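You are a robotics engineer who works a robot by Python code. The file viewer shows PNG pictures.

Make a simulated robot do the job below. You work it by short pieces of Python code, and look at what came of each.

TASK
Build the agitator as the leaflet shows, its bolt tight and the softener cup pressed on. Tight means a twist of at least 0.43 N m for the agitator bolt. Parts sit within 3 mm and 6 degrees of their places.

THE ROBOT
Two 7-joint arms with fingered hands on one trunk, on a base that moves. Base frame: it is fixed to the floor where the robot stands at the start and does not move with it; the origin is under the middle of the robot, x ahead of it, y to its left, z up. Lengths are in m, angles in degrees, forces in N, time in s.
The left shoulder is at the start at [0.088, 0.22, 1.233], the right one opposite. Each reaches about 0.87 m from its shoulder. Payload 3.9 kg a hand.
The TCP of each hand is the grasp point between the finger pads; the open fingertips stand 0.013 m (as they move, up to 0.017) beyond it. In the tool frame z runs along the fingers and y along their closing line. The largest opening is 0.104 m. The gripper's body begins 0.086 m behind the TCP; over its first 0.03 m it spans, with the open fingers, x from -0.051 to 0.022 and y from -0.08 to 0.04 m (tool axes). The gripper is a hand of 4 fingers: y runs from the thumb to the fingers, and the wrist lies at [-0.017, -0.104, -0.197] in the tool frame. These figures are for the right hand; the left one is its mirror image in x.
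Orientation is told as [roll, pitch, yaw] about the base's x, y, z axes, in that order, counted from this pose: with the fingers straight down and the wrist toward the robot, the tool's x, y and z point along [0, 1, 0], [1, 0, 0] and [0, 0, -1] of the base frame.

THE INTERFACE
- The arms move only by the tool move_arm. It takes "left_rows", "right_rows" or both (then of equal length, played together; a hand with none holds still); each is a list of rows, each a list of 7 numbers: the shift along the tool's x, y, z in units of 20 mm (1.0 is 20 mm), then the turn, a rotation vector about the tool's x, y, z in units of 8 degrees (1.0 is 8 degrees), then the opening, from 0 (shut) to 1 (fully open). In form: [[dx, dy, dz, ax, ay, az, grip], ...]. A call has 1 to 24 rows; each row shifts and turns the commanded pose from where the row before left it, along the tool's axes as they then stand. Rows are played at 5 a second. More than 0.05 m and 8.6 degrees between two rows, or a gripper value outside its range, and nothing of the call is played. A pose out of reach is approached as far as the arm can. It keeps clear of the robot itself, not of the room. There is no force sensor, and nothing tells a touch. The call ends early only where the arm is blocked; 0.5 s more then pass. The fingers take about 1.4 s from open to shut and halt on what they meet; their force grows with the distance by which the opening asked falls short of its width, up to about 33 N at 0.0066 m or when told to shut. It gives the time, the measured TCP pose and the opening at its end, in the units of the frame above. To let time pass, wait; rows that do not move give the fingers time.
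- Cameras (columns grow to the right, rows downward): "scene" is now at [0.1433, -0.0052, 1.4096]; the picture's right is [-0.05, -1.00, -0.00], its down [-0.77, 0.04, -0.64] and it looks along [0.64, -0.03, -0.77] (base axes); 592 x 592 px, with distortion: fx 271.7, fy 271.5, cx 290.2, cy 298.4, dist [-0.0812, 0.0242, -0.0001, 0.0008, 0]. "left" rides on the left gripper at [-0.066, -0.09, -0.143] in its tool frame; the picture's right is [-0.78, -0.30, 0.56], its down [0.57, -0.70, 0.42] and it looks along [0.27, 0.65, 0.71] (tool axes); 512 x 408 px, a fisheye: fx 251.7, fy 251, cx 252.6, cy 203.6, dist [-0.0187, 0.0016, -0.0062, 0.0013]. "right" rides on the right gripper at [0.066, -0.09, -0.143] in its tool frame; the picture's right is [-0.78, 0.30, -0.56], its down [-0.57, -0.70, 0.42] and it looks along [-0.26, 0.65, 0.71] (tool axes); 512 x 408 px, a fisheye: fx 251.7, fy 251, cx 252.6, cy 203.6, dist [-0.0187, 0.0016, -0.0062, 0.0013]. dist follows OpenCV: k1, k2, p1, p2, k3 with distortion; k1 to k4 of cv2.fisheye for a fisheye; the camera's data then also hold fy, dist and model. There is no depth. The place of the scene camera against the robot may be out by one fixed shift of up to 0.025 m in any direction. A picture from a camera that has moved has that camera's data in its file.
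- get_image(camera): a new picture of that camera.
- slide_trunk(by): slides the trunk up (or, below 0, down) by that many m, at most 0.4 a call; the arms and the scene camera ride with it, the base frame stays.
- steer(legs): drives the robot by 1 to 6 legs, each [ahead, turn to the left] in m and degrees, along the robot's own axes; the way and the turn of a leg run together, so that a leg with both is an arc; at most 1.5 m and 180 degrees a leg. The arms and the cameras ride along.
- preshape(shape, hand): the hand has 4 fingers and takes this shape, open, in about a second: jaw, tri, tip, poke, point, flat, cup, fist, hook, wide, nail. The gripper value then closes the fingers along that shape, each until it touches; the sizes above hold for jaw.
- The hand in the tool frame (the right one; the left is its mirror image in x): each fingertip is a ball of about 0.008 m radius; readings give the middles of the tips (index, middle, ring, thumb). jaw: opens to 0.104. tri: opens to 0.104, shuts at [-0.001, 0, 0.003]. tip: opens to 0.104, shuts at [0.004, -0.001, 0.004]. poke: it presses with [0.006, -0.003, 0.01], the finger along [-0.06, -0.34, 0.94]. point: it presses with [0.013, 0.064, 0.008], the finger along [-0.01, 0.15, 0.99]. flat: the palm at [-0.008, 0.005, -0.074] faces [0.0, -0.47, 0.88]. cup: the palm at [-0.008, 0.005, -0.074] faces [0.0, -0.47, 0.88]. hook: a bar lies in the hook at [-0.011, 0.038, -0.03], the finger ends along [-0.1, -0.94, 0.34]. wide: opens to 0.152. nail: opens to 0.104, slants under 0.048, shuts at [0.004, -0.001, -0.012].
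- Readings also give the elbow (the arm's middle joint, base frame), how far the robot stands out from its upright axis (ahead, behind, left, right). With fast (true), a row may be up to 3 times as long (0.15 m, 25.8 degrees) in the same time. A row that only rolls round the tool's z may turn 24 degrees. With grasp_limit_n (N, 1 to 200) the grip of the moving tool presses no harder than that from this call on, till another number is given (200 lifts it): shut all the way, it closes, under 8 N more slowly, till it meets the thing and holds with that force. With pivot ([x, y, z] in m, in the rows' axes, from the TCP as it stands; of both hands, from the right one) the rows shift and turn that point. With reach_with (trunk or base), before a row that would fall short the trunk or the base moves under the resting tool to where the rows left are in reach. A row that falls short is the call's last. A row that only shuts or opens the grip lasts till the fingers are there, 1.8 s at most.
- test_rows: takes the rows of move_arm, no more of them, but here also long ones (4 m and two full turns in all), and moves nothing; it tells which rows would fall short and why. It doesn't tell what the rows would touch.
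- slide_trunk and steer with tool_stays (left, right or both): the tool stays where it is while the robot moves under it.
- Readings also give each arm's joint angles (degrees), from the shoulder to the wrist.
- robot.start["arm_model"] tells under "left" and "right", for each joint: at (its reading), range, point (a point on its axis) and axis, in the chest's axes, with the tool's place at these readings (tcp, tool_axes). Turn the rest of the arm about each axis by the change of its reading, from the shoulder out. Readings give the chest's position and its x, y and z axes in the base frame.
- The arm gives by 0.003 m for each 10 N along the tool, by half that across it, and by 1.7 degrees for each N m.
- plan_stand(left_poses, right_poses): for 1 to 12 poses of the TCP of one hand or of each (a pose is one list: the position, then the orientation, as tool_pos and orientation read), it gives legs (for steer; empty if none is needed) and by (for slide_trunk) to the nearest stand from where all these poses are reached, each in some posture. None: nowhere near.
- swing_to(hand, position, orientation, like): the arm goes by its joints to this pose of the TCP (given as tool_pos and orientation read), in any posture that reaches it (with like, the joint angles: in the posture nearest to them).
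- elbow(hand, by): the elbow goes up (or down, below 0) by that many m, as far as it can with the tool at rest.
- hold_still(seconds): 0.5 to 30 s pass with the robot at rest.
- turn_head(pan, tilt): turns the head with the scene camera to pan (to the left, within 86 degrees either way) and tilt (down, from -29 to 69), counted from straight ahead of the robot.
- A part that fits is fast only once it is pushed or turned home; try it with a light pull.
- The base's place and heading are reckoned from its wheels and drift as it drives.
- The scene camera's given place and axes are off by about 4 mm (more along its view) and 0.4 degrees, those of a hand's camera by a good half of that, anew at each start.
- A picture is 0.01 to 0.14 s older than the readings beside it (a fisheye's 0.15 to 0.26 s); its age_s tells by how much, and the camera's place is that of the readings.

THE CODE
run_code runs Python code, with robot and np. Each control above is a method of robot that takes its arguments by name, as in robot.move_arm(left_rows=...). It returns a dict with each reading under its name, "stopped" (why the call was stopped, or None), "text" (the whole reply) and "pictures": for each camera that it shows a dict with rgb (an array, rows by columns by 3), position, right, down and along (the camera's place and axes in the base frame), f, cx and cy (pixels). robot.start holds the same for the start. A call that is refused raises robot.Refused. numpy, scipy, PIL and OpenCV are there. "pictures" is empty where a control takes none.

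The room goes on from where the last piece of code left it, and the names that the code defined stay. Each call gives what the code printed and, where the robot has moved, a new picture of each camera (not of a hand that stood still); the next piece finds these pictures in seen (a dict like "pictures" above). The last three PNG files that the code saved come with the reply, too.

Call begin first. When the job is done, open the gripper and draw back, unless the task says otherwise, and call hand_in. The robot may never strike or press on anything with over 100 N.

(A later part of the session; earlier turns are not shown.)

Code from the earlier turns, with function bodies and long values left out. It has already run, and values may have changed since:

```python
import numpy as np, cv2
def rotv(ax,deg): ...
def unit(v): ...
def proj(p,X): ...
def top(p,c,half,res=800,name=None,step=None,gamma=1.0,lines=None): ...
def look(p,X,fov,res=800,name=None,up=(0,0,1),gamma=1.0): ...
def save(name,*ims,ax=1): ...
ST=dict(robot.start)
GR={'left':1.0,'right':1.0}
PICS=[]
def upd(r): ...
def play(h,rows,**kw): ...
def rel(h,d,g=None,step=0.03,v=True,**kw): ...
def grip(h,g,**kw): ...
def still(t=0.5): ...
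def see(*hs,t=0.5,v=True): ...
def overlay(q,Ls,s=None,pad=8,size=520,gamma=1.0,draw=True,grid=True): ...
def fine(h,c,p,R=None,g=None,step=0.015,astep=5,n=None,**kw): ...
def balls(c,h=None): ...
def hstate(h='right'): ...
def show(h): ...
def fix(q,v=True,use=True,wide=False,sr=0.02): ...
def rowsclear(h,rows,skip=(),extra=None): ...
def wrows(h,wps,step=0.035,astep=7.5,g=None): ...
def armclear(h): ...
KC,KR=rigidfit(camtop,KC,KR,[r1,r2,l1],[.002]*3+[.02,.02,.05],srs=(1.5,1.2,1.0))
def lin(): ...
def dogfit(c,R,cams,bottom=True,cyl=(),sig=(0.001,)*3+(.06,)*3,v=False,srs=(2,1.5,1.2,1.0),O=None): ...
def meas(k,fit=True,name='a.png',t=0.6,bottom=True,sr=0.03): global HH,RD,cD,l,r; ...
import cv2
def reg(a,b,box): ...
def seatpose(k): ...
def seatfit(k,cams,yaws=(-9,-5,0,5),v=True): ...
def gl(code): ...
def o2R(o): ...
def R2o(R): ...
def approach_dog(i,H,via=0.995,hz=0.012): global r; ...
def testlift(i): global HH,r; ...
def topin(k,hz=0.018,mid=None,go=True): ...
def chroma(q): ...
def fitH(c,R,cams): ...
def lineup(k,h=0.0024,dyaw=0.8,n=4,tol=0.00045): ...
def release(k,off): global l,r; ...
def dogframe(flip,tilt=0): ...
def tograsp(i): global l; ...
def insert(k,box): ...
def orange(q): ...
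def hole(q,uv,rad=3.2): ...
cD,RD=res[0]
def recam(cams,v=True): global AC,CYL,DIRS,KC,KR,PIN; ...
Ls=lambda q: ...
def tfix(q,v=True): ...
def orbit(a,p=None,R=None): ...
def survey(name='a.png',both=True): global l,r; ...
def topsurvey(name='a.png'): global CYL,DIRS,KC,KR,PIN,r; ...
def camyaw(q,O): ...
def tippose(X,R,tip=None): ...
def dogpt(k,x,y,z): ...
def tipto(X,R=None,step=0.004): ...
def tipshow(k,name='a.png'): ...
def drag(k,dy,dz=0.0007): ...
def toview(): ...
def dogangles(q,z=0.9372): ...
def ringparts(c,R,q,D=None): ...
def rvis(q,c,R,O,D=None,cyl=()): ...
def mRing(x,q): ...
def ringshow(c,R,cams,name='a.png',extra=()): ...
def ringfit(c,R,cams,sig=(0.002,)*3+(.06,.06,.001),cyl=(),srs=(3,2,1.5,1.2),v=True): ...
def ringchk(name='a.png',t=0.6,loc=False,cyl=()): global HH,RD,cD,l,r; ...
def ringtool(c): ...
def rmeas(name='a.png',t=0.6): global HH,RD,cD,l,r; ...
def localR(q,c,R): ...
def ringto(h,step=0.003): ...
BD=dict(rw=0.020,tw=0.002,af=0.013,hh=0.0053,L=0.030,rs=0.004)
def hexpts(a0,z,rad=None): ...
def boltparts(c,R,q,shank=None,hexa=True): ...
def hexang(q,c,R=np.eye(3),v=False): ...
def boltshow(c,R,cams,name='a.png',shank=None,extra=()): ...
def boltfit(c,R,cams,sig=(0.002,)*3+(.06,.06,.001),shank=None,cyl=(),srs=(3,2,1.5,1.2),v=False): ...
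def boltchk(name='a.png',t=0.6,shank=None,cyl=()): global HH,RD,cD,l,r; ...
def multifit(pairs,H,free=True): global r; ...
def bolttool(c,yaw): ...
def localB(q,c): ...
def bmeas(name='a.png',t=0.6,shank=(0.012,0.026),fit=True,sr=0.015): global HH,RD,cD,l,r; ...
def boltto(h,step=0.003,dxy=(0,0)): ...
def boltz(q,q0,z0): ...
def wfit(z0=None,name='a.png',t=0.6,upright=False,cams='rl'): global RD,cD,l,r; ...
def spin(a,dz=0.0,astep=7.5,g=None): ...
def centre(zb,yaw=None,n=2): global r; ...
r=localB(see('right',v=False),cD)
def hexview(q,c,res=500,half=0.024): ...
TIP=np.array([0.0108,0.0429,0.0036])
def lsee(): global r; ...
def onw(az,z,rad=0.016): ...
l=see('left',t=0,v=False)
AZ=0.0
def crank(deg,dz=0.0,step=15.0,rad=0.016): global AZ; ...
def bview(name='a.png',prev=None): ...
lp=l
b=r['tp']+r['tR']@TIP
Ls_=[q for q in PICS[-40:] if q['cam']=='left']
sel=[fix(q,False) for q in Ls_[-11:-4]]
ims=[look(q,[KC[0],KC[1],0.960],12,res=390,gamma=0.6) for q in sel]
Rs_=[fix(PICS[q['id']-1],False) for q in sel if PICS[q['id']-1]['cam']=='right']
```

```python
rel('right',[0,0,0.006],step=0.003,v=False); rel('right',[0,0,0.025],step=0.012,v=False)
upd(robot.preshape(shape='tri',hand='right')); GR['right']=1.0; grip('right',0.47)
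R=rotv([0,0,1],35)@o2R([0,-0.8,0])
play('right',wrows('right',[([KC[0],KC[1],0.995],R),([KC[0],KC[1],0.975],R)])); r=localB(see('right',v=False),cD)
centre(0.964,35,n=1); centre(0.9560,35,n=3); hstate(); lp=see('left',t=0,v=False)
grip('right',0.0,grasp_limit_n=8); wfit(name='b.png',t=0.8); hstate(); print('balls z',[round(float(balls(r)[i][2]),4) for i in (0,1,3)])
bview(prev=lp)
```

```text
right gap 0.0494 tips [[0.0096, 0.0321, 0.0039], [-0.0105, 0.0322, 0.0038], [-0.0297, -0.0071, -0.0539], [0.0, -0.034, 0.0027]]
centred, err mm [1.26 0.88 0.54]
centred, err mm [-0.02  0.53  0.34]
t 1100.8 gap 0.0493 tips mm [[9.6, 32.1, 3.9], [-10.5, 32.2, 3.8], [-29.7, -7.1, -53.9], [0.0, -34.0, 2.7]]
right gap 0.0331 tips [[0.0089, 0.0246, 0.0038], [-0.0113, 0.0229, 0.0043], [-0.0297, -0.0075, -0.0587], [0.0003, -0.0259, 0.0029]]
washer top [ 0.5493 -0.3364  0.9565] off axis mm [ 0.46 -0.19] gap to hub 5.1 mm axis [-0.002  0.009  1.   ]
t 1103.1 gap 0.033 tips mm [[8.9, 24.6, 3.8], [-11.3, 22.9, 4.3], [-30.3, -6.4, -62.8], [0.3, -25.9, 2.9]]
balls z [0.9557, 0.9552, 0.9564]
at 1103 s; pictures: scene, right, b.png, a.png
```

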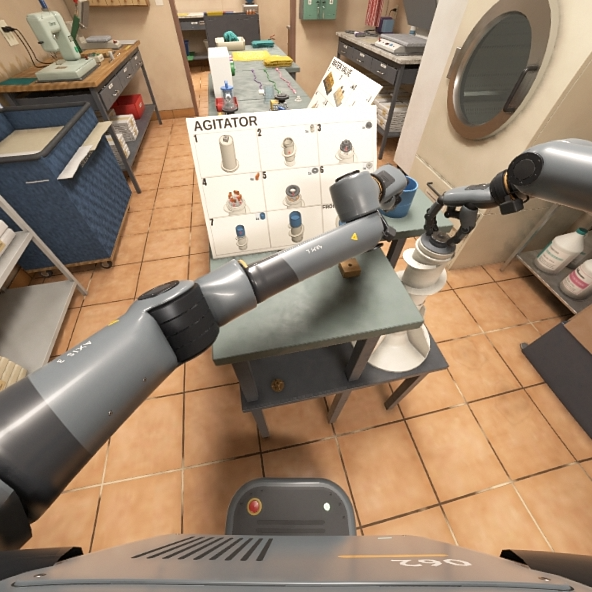

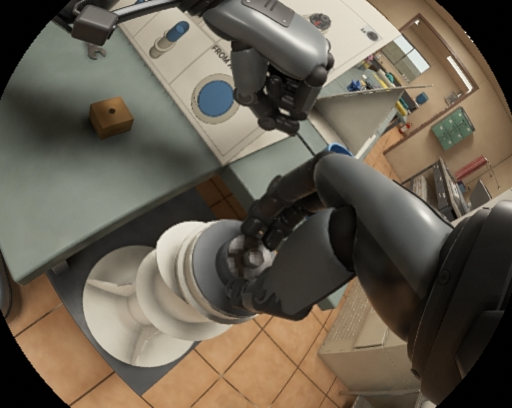

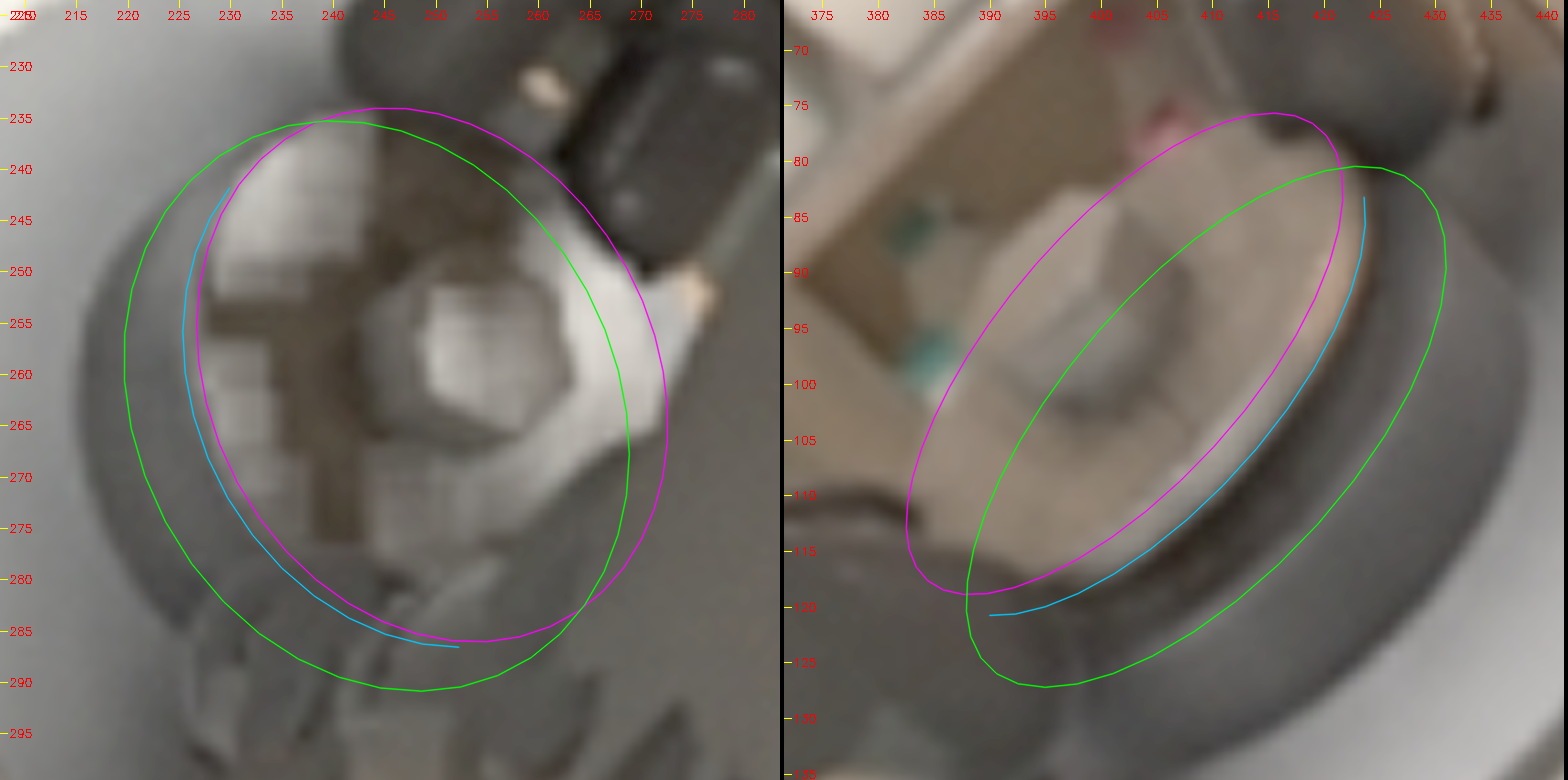

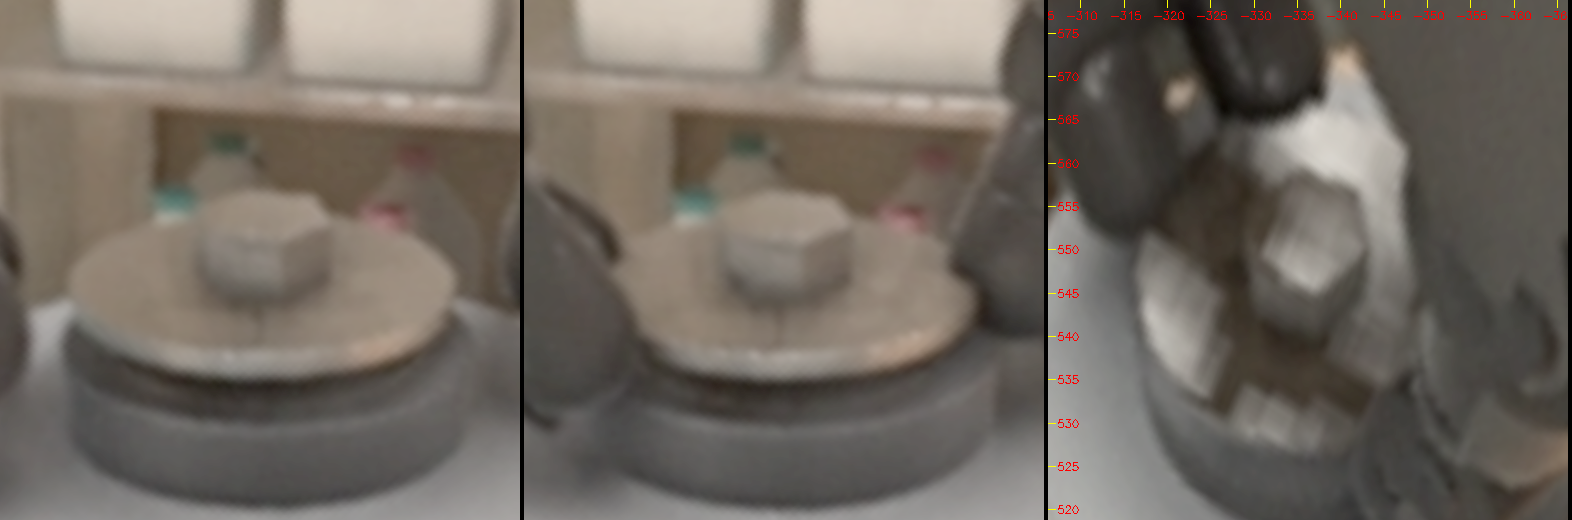

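```python
def lv(q): return look(q,[KC[0],KC[1],0.957],15,res=390,gamma=0.6)
ims=[lv(l)]; z0=r['tp'][2]
rel('right',[0,0,0.002],step=0.001,v=False); wfit(name='b.png'); print('hand rose mm',(r['tp'][2]-z0)*1000); ims.append(lv(l))
rel('right',[0,0,-0.002],step=0.001,v=False); wfit(name='b.png'); print('hand rose mm',(r['tp'][2]-z0)*1000); ims.append(lv(l))
y0=ST['right_orientation'][2]
play('right',spin(-25,dz=-0.0001,astep=4)); wfit(name='b.png'); print('hand rose mm',(r['tp'][2]-z0)*1000,'turned',ST['right_orientation'][2]-y0,((r['tp']-KC)*1000).round(1)); hstate(); ims.append(lv(l))
save('b.png',*ims)
```

```text
washer top [ 0.5489 -0.3358  0.9569] off axis mm [0.08 0.35] gap to hub 5.5 mm axis [-0.009  0.02   1.   ]
hand rose mm 5.90418264898751
washer top [ 0.5493 -0.3362  0.9567] off axis mm [0.49 0.  ] gap to hub 5.3 mm axis [-0.004  0.024  1.   ]
hand rose mm 6.648227123253414
washer top [ 0.5489 -0.3359  0.9565] off axis mm [0.13 0.33] gap to hub 5.2 mm axis [ 0.008 -0.024  1.   ]
hand rose mm 7.203326963993839 turned -24.599999999999998 [ 1.1  2.2 18.3]
t 1108.2 gap 0.0252 tips mm [[7.0, 18.0, 3.1], [-10.3, 19.8, 4.2], [-30.2, -4.3, -63.8], [-0.7, -19.0, 1.8]]
at 1108 s; pictures: scene, right, b.png
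```

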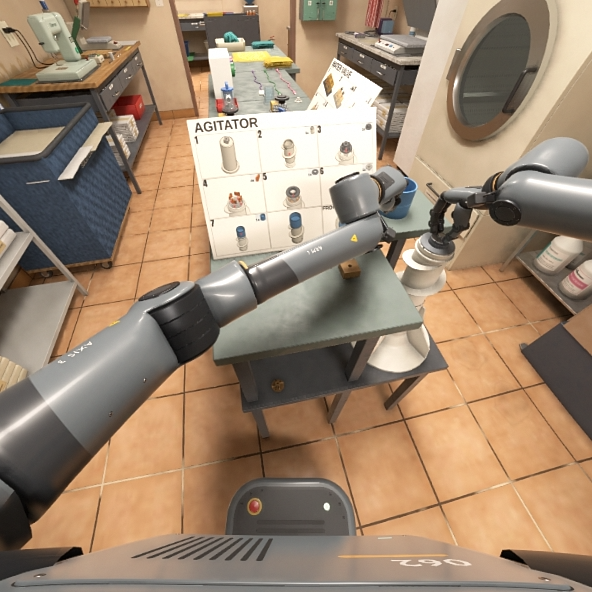

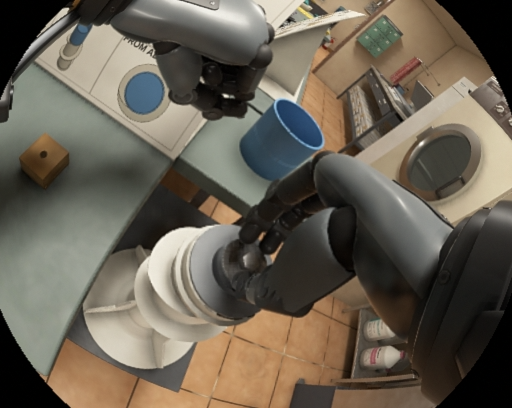

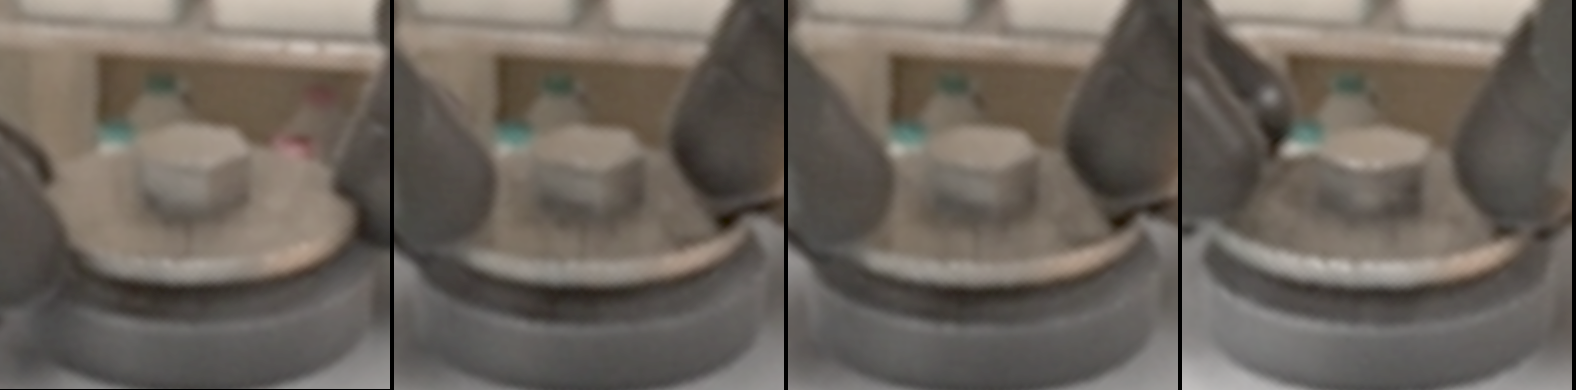

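```python
BD.update(hh=0.006,tw=0.0028)
def hexL(q,c,a):
    Ra=rotv([0,0,1],a); V=hexpts(0,BD['hh'])@Ra.T+c; V0=hexpts(0,0)@Ra.T+c; d=unit((q['position']-c)*[1,1,0])
    return [V]+[np.array([V0[i],V[i]]) for i in range(6) if unit((V[i]-c)*[1,1,0])@d>-0.1]
def hexscore(q,c,a):
    if 'G_' not in q:
        g=cv2.GaussianBlur(np.log(q['rgb'].astype(np.float32)+10),(0,0),0.5); q['G_']=(cv2.Sobel(g,cv2.CV_32F,1,0),cv2.Sobel(g,cv2.CV_32F,0,1))
    gx,gy=q['G_']; Ls=hexL(q,c,a); V=Ls[0]; segs=[(V[i],V[i+1]) for i in range(6)]+[(L[0],L[1]) for L in Ls[1:]]
    V0=V-[0,0,BD['hh']]; d=unit((q['position']-c)*[1,1,0]); segs+=[(V0[i],V0[i+1]) for i in range(6) if unit(((V0[i]+V0[i+1])/2-c)*[1,1,0])@d>0.2]
    s=0;w=0
    for A,B_ in segs:
        P_=A+(B_-A)*np.linspace(0.15,0.85,6)[:,None]; uv=np.array(proj(q,P_),np.float32)[:,:2]; t=uv[-1]-uv[0]; n=np.linalg.norm(t); t=t/n
        gn=-t[1]*cv2.remap(gx,uv[:,:1].copy(),uv[:,1:].copy(),1)+t[0]*cv2.remap(gy,uv[:,:1].copy(),uv[:,1:].copy(),1)
        gt=t[0]*cv2.remap(gx,uv[:,:1].copy(),uv[:,1:].copy(),1)+t[1]*cv2.remap(gy,uv[:,:1].copy(),uv[:,1:].copy(),1)
        s+=n*(np.sqrt(np.abs(gn).mean(-1)).mean()-np.sqrt(np.abs(gt).mean(-1)).mean()); w+=n
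    return s/w
def hexang(cams,c):
    A=np.arange(0,60,2); sc=np.array([sum(hexscore(q,c,a) for q in cams) for a in A]); z=((sc-sc.mean())*np.exp(1j*np.radians(6*A))).sum()
    return round(float((np.degrees(np.angle(z))/6)%60),1),int(A[np.argmax(sc)]),round(float(abs(z)/len(A)),3)
c=np.array([KC[0]+0.0002,KC[1],0.9568])
n_=len(PICS); prs=[(fix(PICS[i-1],False),fix(PICS[i],False)) for i in range(458,n_) if PICS[i]['cam']=='left' and PICS[i-1]['cam']=='right']
for a,b in prs:
    r=a; a,b=localB(a,c),localB(b,c); print(b['id'],a['st']['right_orientation'][2],'right',hexang([a],c),'left',hexang([b],c),'both',hexang([a,b],c))
r,l=a,b
ha=hexang([r,l],c)[0]; save('a.png',*[overlay(q,hexL(q,c,ha),size=520,gamma=0.6,pad=6,draw=d) for q,d in ((r,True),(l,True),(l,False))])
```

```text
458 60.1 right (18.5, 20, 0.048) left (18.7, 18, 0.033) both (18.6, 18, 0.08)
460 60.1 right (21.8, 22, 0.091) left (18.1, 16, 0.038) both (20.7, 18, 0.128)
465 85.0 right (23.3, 28, 0.034) left (16.6, 18, 0.044) both (19.5, 18, 0.073)
467 -24.8 right (4.9, 8, 0.097) left (1.4, 2, 0.053) both (3.7, 8, 0.148)
469 0.0 right (6.9, 10, 0.022) left (15.5, 16, 0.02) both (11.1, 10, 0.038)
473 0.0 right (7.8, 2, 0.036) left (6.7, 8, 0.068) both (7.1, 6, 0.104)
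475 0.0 right (3.9, 4, 0.025) left (6.5, 6, 0.07) both (5.8, 4, 0.095)
477 0.0 right (8.0, 4, 0.063) left (11.7, 10, 0.027) both (9.1, 10, 0.088)
479 0.0 right (5.0, 6, 0.095) left (9.0, 12, 0.06) both (6.6, 6, 0.152)
484 35.2 right (9.7, 12, 0.04) left (10.6, 10, 0.061) both (10.3, 10, 0.101)
486 35.2 right (10.7, 10, 0.049) left (11.7, 8, 0.058) both (11.2, 10, 0.107)
488 34.9 right (58.1, 4, 0.04) left (9.1, 8, 0.039) both (3.5, 4, 0.066)
490 34.9 right (4.0, 4, 0.053) left (8.6, 6, 0.03) both (5.7, 4, 0.081)
492 10.3 right (41.8, 44, 0.035) left (50.2, 50, 0.046) both (46.6, 44, 0.073)
at 1108 s; pictures: a.png
```

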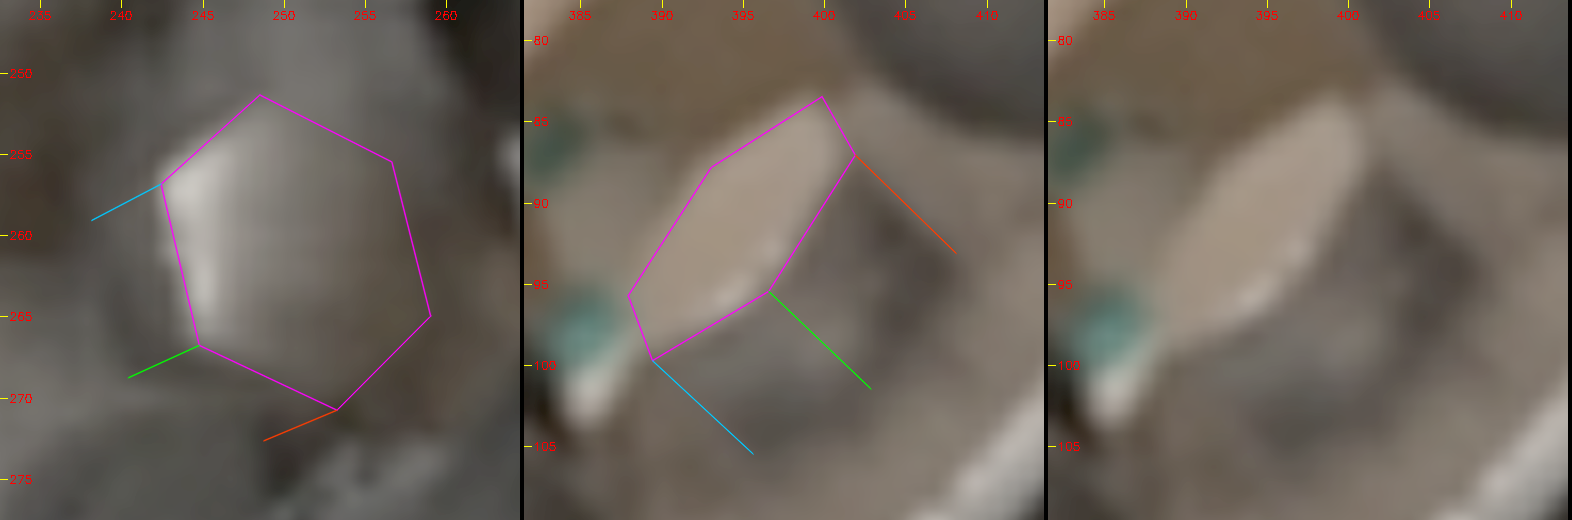

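```python
import inspect
print(hstate())
show('right');show('left')
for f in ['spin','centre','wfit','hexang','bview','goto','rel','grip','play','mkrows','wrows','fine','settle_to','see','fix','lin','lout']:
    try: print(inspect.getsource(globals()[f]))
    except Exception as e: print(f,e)
```

```text
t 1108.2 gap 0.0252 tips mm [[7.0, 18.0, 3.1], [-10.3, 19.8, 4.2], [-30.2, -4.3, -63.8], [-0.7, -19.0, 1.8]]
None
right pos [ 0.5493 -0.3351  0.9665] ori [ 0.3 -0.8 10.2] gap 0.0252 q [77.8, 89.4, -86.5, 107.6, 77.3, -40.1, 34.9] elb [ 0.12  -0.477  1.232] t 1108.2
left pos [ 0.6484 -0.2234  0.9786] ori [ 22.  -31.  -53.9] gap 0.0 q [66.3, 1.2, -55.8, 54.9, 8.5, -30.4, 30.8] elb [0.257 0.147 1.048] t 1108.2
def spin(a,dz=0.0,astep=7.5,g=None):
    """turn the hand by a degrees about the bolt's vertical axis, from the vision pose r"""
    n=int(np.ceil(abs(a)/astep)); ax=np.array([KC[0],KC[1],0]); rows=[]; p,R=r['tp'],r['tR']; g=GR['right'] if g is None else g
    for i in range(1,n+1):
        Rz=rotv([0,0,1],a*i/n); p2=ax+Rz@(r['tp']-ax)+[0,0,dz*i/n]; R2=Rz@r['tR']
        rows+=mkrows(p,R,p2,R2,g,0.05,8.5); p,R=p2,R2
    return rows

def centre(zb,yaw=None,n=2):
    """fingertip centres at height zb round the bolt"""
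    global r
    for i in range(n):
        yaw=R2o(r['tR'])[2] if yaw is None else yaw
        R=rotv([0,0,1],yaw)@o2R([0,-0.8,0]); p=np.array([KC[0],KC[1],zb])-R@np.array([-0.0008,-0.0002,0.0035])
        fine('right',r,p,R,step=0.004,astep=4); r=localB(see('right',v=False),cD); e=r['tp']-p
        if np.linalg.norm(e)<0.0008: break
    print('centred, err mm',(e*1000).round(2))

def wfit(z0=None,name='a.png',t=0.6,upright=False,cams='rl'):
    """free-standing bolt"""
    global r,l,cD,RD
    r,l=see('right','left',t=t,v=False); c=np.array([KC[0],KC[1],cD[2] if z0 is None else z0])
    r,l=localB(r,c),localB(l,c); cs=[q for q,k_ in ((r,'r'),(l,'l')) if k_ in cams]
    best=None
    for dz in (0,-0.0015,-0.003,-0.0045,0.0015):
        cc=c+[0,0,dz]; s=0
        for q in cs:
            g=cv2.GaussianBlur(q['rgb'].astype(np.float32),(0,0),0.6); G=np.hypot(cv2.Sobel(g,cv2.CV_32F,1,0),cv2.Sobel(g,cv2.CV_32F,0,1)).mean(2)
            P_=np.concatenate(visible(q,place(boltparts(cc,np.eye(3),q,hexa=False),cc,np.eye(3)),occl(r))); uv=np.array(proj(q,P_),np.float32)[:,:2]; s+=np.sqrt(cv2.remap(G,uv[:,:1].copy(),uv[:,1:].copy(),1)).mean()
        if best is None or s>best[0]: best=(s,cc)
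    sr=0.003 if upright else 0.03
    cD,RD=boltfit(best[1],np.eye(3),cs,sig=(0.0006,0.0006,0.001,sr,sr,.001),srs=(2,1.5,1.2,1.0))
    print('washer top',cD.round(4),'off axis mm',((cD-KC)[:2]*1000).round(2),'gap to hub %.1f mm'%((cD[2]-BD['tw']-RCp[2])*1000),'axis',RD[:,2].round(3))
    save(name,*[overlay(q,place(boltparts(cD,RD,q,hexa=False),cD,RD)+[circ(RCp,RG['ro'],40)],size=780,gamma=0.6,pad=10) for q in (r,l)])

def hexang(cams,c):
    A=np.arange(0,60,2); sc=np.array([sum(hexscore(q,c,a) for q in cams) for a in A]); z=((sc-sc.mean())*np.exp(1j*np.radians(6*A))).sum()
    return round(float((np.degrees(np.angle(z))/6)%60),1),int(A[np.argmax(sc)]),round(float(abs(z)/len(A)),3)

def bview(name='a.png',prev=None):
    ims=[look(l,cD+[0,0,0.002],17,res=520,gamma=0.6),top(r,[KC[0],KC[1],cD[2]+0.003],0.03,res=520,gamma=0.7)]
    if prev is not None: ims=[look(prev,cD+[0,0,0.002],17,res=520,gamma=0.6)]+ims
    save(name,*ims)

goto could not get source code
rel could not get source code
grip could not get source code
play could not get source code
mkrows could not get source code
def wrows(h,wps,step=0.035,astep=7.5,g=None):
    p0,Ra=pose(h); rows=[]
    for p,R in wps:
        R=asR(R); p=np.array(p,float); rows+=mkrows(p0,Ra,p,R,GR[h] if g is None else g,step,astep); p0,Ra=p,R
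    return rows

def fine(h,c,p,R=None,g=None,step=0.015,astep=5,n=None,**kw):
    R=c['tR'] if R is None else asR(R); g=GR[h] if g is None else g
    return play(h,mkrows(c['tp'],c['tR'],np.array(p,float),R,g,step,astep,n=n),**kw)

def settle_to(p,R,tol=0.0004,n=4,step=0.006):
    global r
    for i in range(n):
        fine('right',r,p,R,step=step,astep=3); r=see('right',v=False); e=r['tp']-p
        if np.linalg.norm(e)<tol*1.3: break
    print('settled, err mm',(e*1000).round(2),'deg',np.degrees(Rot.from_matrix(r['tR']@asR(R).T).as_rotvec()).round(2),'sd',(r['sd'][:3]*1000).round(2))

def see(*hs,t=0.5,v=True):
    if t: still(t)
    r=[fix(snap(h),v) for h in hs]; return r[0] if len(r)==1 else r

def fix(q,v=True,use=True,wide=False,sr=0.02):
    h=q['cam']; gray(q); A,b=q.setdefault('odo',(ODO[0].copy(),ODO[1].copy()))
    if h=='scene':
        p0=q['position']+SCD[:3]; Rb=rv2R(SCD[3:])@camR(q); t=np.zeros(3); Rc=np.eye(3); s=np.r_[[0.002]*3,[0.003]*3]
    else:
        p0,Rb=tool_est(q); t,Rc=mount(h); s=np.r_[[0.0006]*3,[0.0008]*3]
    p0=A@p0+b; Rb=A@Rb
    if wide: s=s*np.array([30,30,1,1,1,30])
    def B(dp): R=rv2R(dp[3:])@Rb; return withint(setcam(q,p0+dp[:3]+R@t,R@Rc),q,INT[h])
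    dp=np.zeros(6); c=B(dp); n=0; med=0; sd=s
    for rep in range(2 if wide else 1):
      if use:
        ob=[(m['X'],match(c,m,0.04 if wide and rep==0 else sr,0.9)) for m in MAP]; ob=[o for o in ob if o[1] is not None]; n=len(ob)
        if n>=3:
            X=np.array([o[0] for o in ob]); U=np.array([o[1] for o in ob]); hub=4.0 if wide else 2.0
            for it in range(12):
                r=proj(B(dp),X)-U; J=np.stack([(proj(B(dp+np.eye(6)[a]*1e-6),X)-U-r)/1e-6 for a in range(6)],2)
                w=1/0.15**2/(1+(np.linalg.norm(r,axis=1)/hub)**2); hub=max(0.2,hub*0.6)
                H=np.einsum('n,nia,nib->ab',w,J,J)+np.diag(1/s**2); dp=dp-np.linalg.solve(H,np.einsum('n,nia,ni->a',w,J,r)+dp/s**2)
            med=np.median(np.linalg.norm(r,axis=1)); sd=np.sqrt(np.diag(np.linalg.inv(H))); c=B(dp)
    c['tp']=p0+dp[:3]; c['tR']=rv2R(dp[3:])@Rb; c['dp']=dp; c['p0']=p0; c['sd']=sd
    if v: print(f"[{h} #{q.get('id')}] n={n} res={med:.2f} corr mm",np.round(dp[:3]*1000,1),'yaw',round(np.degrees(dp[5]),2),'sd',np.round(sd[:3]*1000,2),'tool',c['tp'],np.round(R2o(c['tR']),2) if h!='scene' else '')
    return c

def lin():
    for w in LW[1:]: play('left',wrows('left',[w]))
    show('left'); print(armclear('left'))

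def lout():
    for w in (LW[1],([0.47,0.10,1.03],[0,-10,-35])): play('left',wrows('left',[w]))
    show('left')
at 1108 s; pictures: none, as the robot has not moved
```

```python
r,l=see('right','left',v=False); r,l=localB(r,cD),localB(l,cD); l0=l
print('hex before',hexang([r,l],cD))
rows=spin(-38,dz=-0.0001,astep=6,g=0.0); print(len(rows),rowsclear('right',rows,skip=('auger','post','ring','cam','bolt')) if False else '')
o=play('right',rows); print(o['stopped'] if isinstance(o,dict) else o)
r,l=see('right','left',v=False); r,l=localB(r,cD),localB(l,cD)
print('hex after',hexang([r,l],cD)); show('right'); hstate()
bview('a.png',l0)
```

```text
hex before (47.6, 42, 0.065)
7 
None
hex after (5.3, 6, 0.074)
right pos [ 0.5496 -0.3361  0.9664] ori [  0.3  -0.7 -27.9] gap 0.0252 q [76.6, 83.7, -85.1, 110.5, 55.8, -64.2, 84.5] elb [ 0.146 -0.47   1.218] t 1110.9
t 1110.9 gap 0.0252 tips mm [[7.0, 18.0, 3.1], [-10.3, 19.8, 4.2], [-30.2, -4.3, -63.8], [-0.7, -19.0, 1.8]]
at 1111 s; pictures: scene, right, a.png
```

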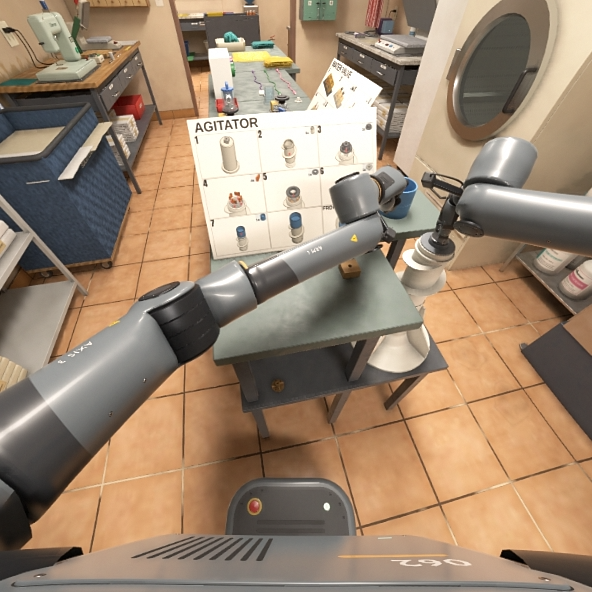

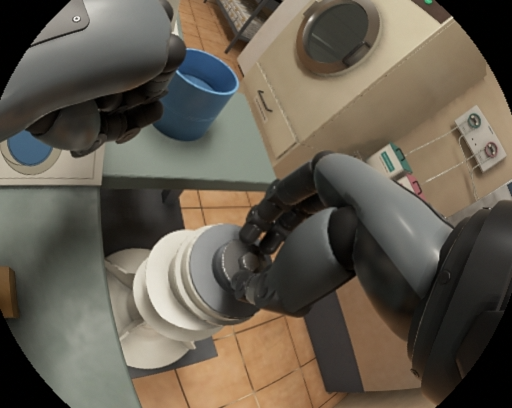

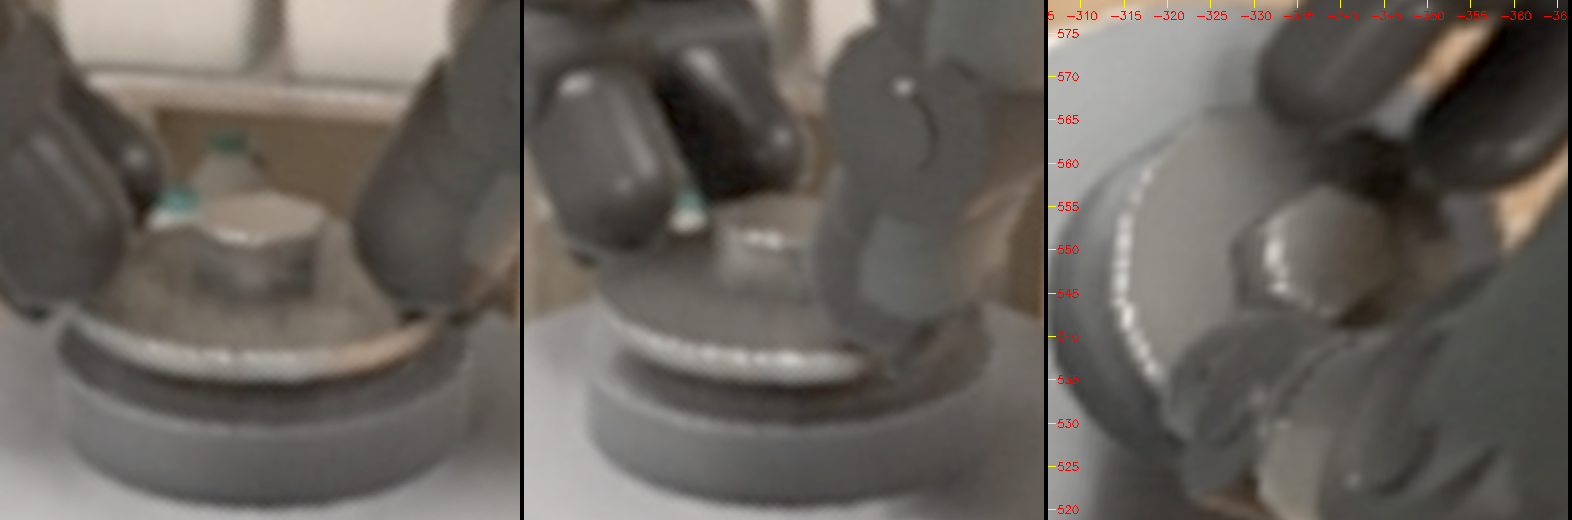

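```python
play('right',[[0,0,-0.2,0,0,0,0.24]]*4); GR['right']=0.24
r=see('right',v=False); print(r['tp'].round(4)); hstate()
grip('right',0.19); hstate()
wfit(name='a.png',upright=True); print(hexang([r,l],cD)); print(r['tp'].round(4)); print(balls(r))
```

```text
[ 0.5499 -0.3375  0.9777]
t 1112.4 gap 0.0235 tips mm [[8.8, 20.2, 3.5], [-10.3, 19.8, 4.2], [-30.2, -6.9, -54.0], [-0.2, -21.8, 2.5]]
right gap 0.0203 tips [[0.0084, 0.017, 0.0037], [-0.011, 0.0179, 0.0045], [-0.0302, -0.0069, -0.054], [0.0007, -0.0176, 0.0025]]
t 1113.3 gap 0.0203 tips mm [[8.4, 17.0, 3.7], [-11.0, 17.9, 4.5], [-30.2, -6.9, -54.0], [0.7, -17.6, 2.5]]
washer top [ 0.5491 -0.3366  0.9567] off axis mm [ 0.26 -0.45] gap to hub 4.5 mm axis [ 0. -0.  1.]
(2.0, 6, 0.098)
[ 0.5505 -0.337   0.9769]
[array([ 0.5694, -0.3376,  0.9734]), array([ 0.5611, -0.3551,  0.9726]), array([ 0.5298, -0.3601,  1.0309]), array([ 0.5353, -0.3281,  0.9743])]
at 1114 s; pictures: scene, right, a.png
```

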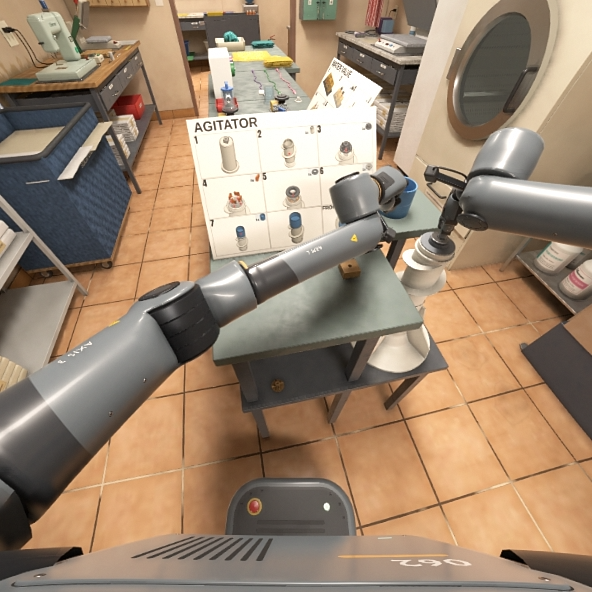

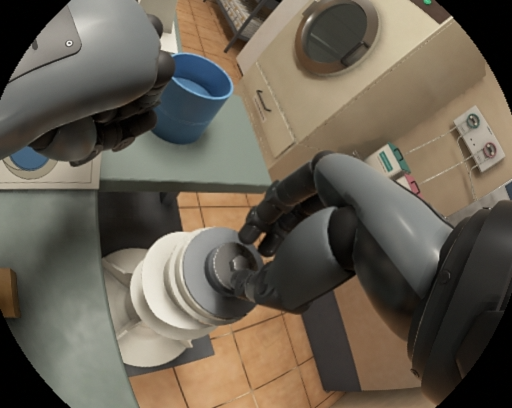

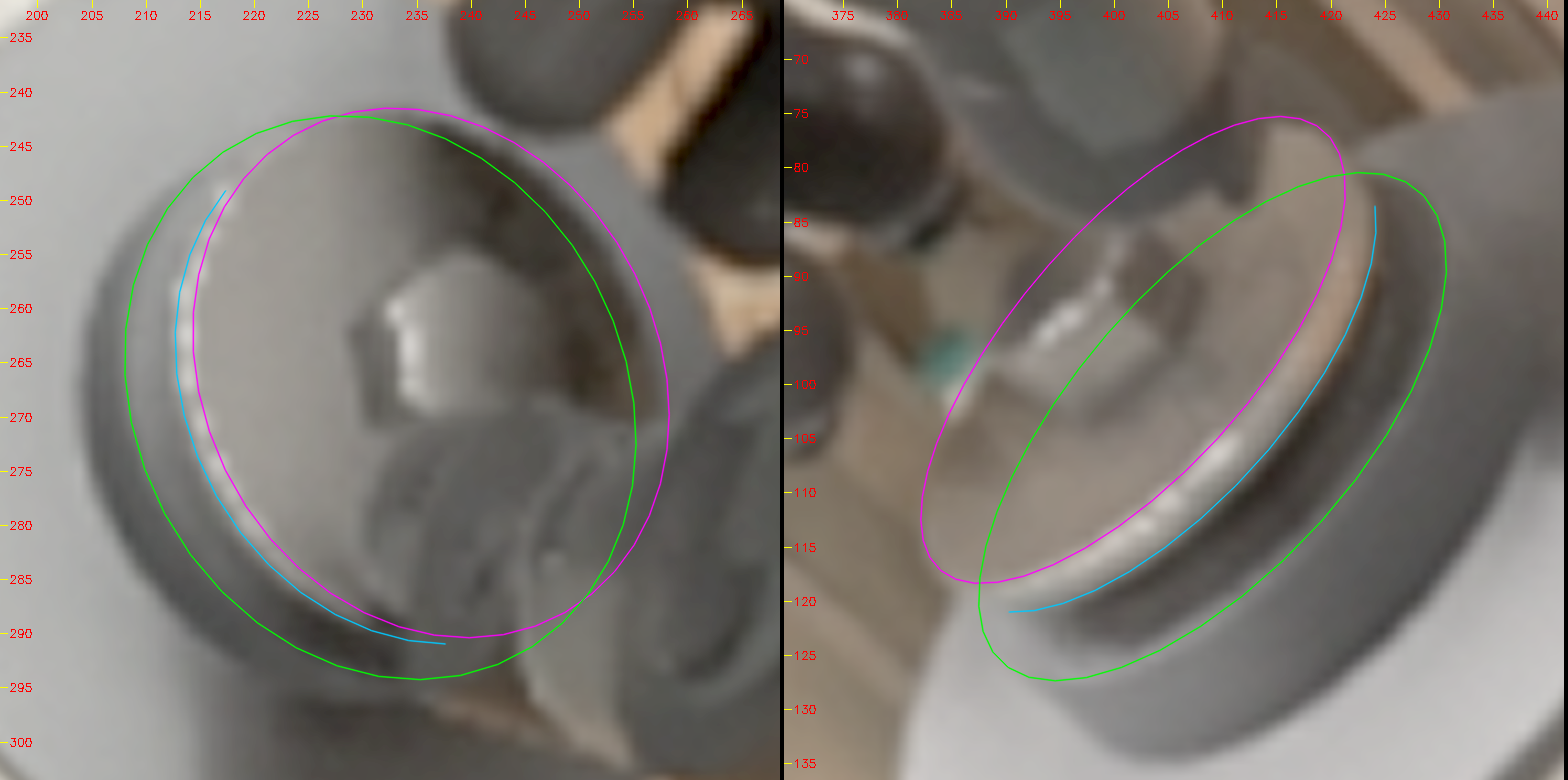

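```python
def hover(yaw,h=0.013):
    global r
    y0=R2o(r['tR'])[2]
    R=rotv([0,0,1],yaw)@o2R([0,-0.8,0])
    if abs(yaw-y0)>10:
        play('right',spin(yaw-y0,astep=8.3)); r=localB(see('right',v=False),cD)
    for i in range(3):
        p=np.array([KC[0],KC[1],cD[2]+h])-R@np.array([-0.0012,0.0,0.0035]); e=r['tp']-p
        if np.linalg.norm(e)<0.0009: break
        fine('right',r,p,R,step=0.004,astep=4); r=localB(see('right',v=False),cD)
    return (r['tp']-p)*1000
e=hover(85); print(e.round(2)); show('right'); print(armclear('right'))
l=localB(see('left',t=0,v=False),cD); print('hex',hexang([r,l],cD))
play('right',[[0,0,0.105,0,0,0,GR['right']]]*5)
r,l=see('right','left',v=False); r,l=localB(r,cD),localB(l,cD); print('pressed',r['tp'].round(4),hexang([r,l],cD)); hstate(); l0=l
for a in (-20,-25):
    play('right',spin(a,astep=6)); r,l=see('right','left',v=False); r,l=localB(r,cD),localB(l,cD); print(a,r['tp'].round(4),R2o(r['tR']).round(1),hexang([r,l],cD)); hstate()
bview('a.png',l0)
```

```text
[-0.65 -0.5   0.36]
right pos [ 0.547  -0.3389  0.9746] ori [ 0.2 -0.6 84.6] gap 0.0203 q [77.6, 69.1, -71.2, 63.0, 132.4, -81.7, -76.4] elb [ 0.203 -0.433  1.195] t 1118.8
('boss', 0.191)
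hex (3.9, 58, 0.064)
pressed [ 0.548  -0.3342  0.9677] (7.4, 10, 0.042)
t 1120.6 gap 0.0204 tips mm [[8.0, 17.2, 4.5], [-11.0, 17.9, 4.5], [-30.2, -6.9, -54.0], [0.7, -17.6, 2.5]]
-20 [ 0.5491 -0.3338  0.968 ] [-0.  -0.8 64.8] (53.2, 50, 0.076)
t 1122.3 gap 0.0191 tips mm [[8.4, 17.9, 4.2], [-11.5, 17.1, 3.2], [-30.2, -6.9, -54.0], [1.2, -17.5, 2.9]]
-25 [ 0.5498 -0.3348  0.9686] [-0.1 -1.2 39.8] (44.8, 44, 0.122)
t 1124.2 gap 0.0213 tips mm [[8.4, 17.9, 4.2], [-10.2, 17.8, 4.2], [-30.2, -6.9, -54.0], [1.1, -18.0, 2.0]]
at 1124 s; pictures: scene, right, a.png
```

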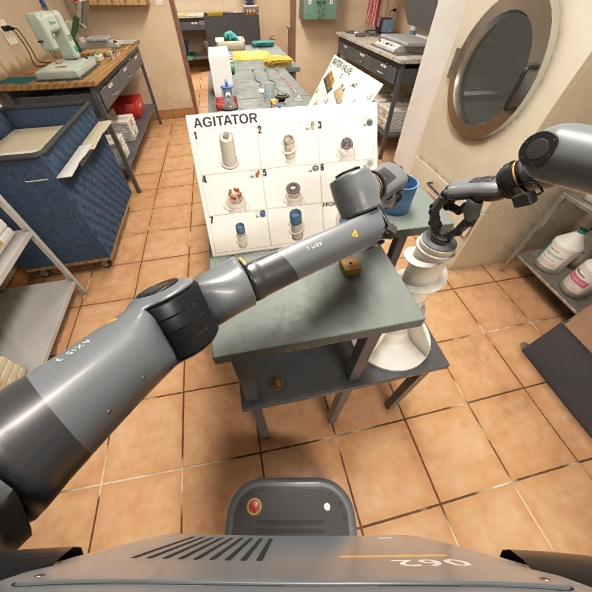

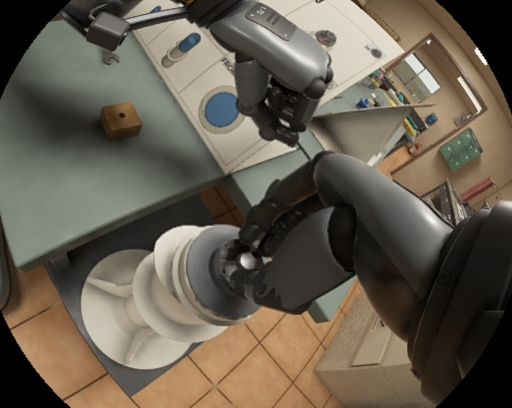

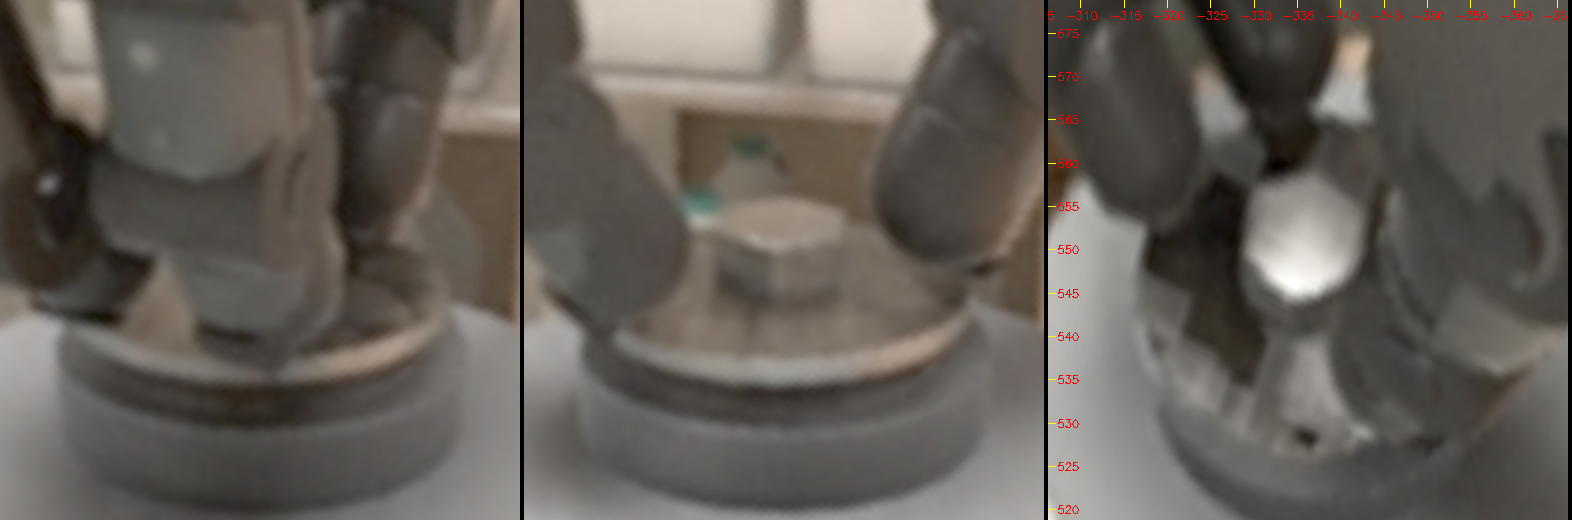

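```python
play('right',[[0,0,-0.15,0,0,0,0.19]]*4); grip('right',0.29); hstate()
r=localB(see('right',v=False),cD)
e=hover(R2o(r['tR'])[2],0.011); print(e.round(2))
play('right',[[0,0,0.12,0,0,0,GR['right']]]*4)
r=localB(see('right',v=False),cD); print('down',r['tp'].round(4)); hstate()
grip('right',0.0,grasp_limit_n=8); still(1.0)
r,l=see('right','left',v=False); r,l=localB(r,cD),localB(l,cD); print('closed',r['tp'].round(4),hexang([r,l],cD)); hstate(); l0=l
for a in (-20,-25):
    play('right',spin(a,astep=6)); r,l=see('right','left',v=False); r,l=localB(r,cD),localB(l,cD); print(a,r['tp'].round(4),R2o(r['tR']).round(1),hexang([r,l],cD)); hstate()
bview('a.png',l0)
```

```text
right gap 0.03 tips [[0.0084, 0.0231, 0.004], [-0.0114, 0.023, 0.0041], [-0.0302, -0.0069, -0.054], [0.0003, -0.0228, 0.0024]]
t 1126.0 gap 0.03 tips mm [[8.4, 23.1, 4.0], [-11.4, 23.0, 4.1], [-30.2, -6.9, -54.0], [0.3, -22.8, 2.4]]
[0.22 0.14 0.56]
down [ 0.5482 -0.3346  0.964 ]
t 1129.3 gap 0.0308 tips mm [[8.4, 23.1, 4.0], [-10.7, 24.2, 4.1], [-30.2, -6.9, -54.0], [0.0, -24.4, 3.1]]
right gap 0.0304 tips [[0.0088, 0.0223, 0.0029], [-0.0105, 0.023, 0.0025], [-0.0293, -0.0071, -0.0571], [-0.0004, -0.0221, 0.003]]
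closed [ 0.5483 -0.3345  0.9658] (49.8, 50, 0.116)
t 1131.5 gap 0.0254 tips mm [[8.7, 18.5, 3.1], [-11.3, 21.8, 3.4], [-29.8, -3.4, -62.6], [-0.2, -18.0, 2.2]]
-20 [ 0.5484 -0.3339  0.9661] [-0.3 -0.9 20.1] (35.3, 32, 0.095)
t 1133.1 gap 0.0246 tips mm [[8.7, 18.5, 3.1], [-11.0, 22.0, 3.9], [-29.8, -3.4, -62.6], [-1.3, -17.1, 2.0]]
-25 [ 0.5492 -0.3337  0.9663] [-0.3 -0.8 -4.8] (4.6, 6, 0.121)
t 1134.9 gap 0.0244 tips mm [[8.7, 18.5, 3.1], [-10.2, 21.6, 3.8], [-29.8, -3.4, -62.6], [-1.3, -17.1, 2.0]]
at 1135 s; pictures: scene, right, a.png
```

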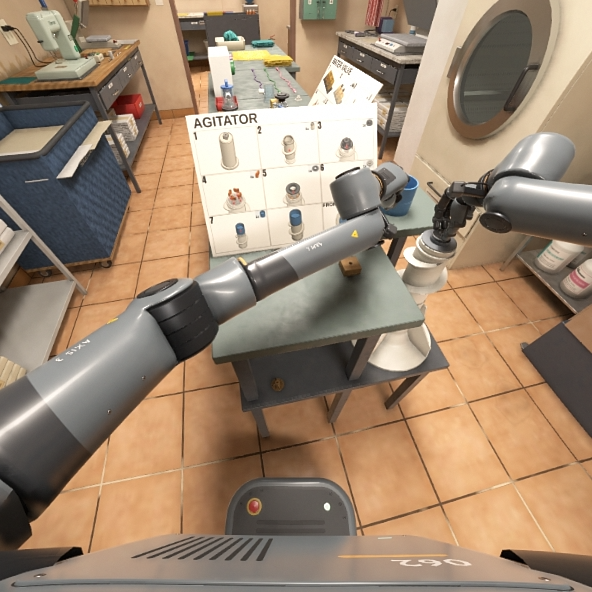

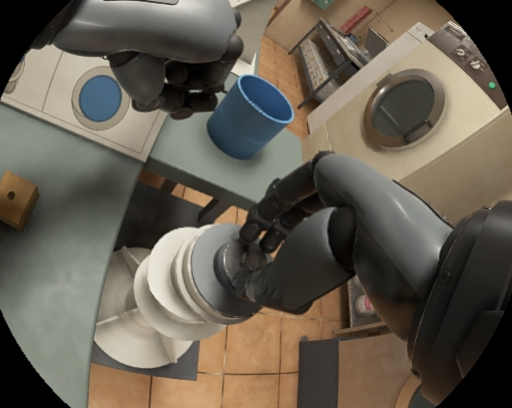

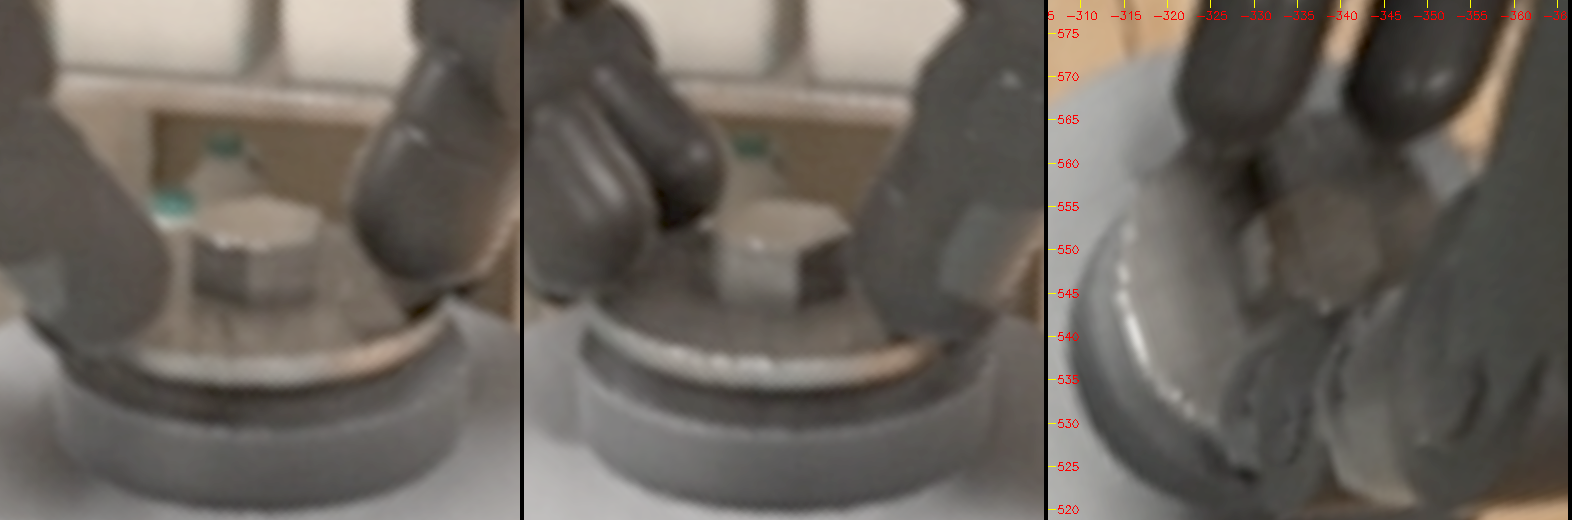

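```python
def release():
    global r
    play('right',[[0,0,-0.1,0,0,0,0.26]]*2+[[0,0,-0.15,0,0,0,0.29]]*3); GR['right']=0.29
def meas(name='a.png'):
    wfit(name=name,upright=True); h=hexang([r,l],cD); print('  hex',h,'tcp',r['tp'].round(4)); return h
def stroke(y0=85,y1=-30,dn=0.0096):
    global r,l
    e=hover(y0,0.011)
    play('right',[[0,0,dn/0.02/4,0,0,0,GR['right']]]*4)
    o=play('right',[[0,0,0,0,0,0,0.0]],grasp_limit_n=8); GR['right']=0.0; still(1.0)
    r=localB(see('right',t=0,v=False),cD); print('closed',r['tp'].round(4),'hover err',e.round(1),end=' '); hstate()
    play('right',spin(y1-R2o(r['tR'])[2],dz=-0.0004,astep=7)); r=localB(see('right',v=False),cD); print('end',r['tp'].round(4),R2o(r['tR']).round(1),end=' '); hstate()
    release(); return meas()
play('right',spin(-25,astep=6)); release(); meas()
for i in range(2): stroke()
```

```text
washer top [ 0.549  -0.3368  0.9563] off axis mm [ 0.15 -0.58] gap to hub 4.1 mm axis [ 0. -0.  1.]
  hex (44.0, 46, 0.071) tcp [ 0.5506 -0.3359  0.9749]
closed [ 0.5467 -0.3341  0.9666] hover err [-0.2 -0.2  0.7] t 1146.7 gap 0.0151 tips mm [[7.5, 16.6, 4.2], [-10.8, 10.8, 3.4], [-29.9, -7.5, -56.3], [-0.5, -18.6, 2.8]]
end [ 0.5519 -0.3353  0.9673] [ -0.3  -0.7 -29.9] t 1151.0 gap 0.0138 tips mm [[8.3, 15.5, 3.8], [-11.5, 9.2, 1.7], [-29.7, -5.4, -63.8], [-0.4, -18.3, 3.3]]
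washer top [ 0.5489 -0.3367  0.956 ] off axis mm [ 0.08 -0.51] gap to hub 3.8 mm axis [ 0.001 -0.     1.   ]
  hex (50.6, 52, 0.121) tcp [ 0.5522 -0.3388  0.9752]
closed [ 0.5471 -0.3357  0.9648] hover err [ 0.3 -0.1  0.5] t 1161.1 gap 0.0266 tips mm [[8.8, 18.7, 2.7], [-11.3, 23.3, 3.8], [-30.1, -6.2, -64.3], [0.0, -16.8, 1.7]]
end [ 0.5492 -0.3379  0.9655] [  0.   -1.1 -29.9] t 1165.3 gap 0.0257 tips mm [[8.2, 17.7, 2.9], [-11.1, 20.2, 3.4], [-29.8, -3.9, -64.2], [-1.0, -18.2, 2.0]]
washer top [ 0.549  -0.3364  0.9558] off axis mm [ 0.17 -0.16] gap to hub 3.6 mm axis [ 0. -0.  1.]
  hex (9.2, 14, 0.05) tcp [ 0.5498 -0.3385  0.9762]
at 1167 s; pictures: scene, right, a.png
```

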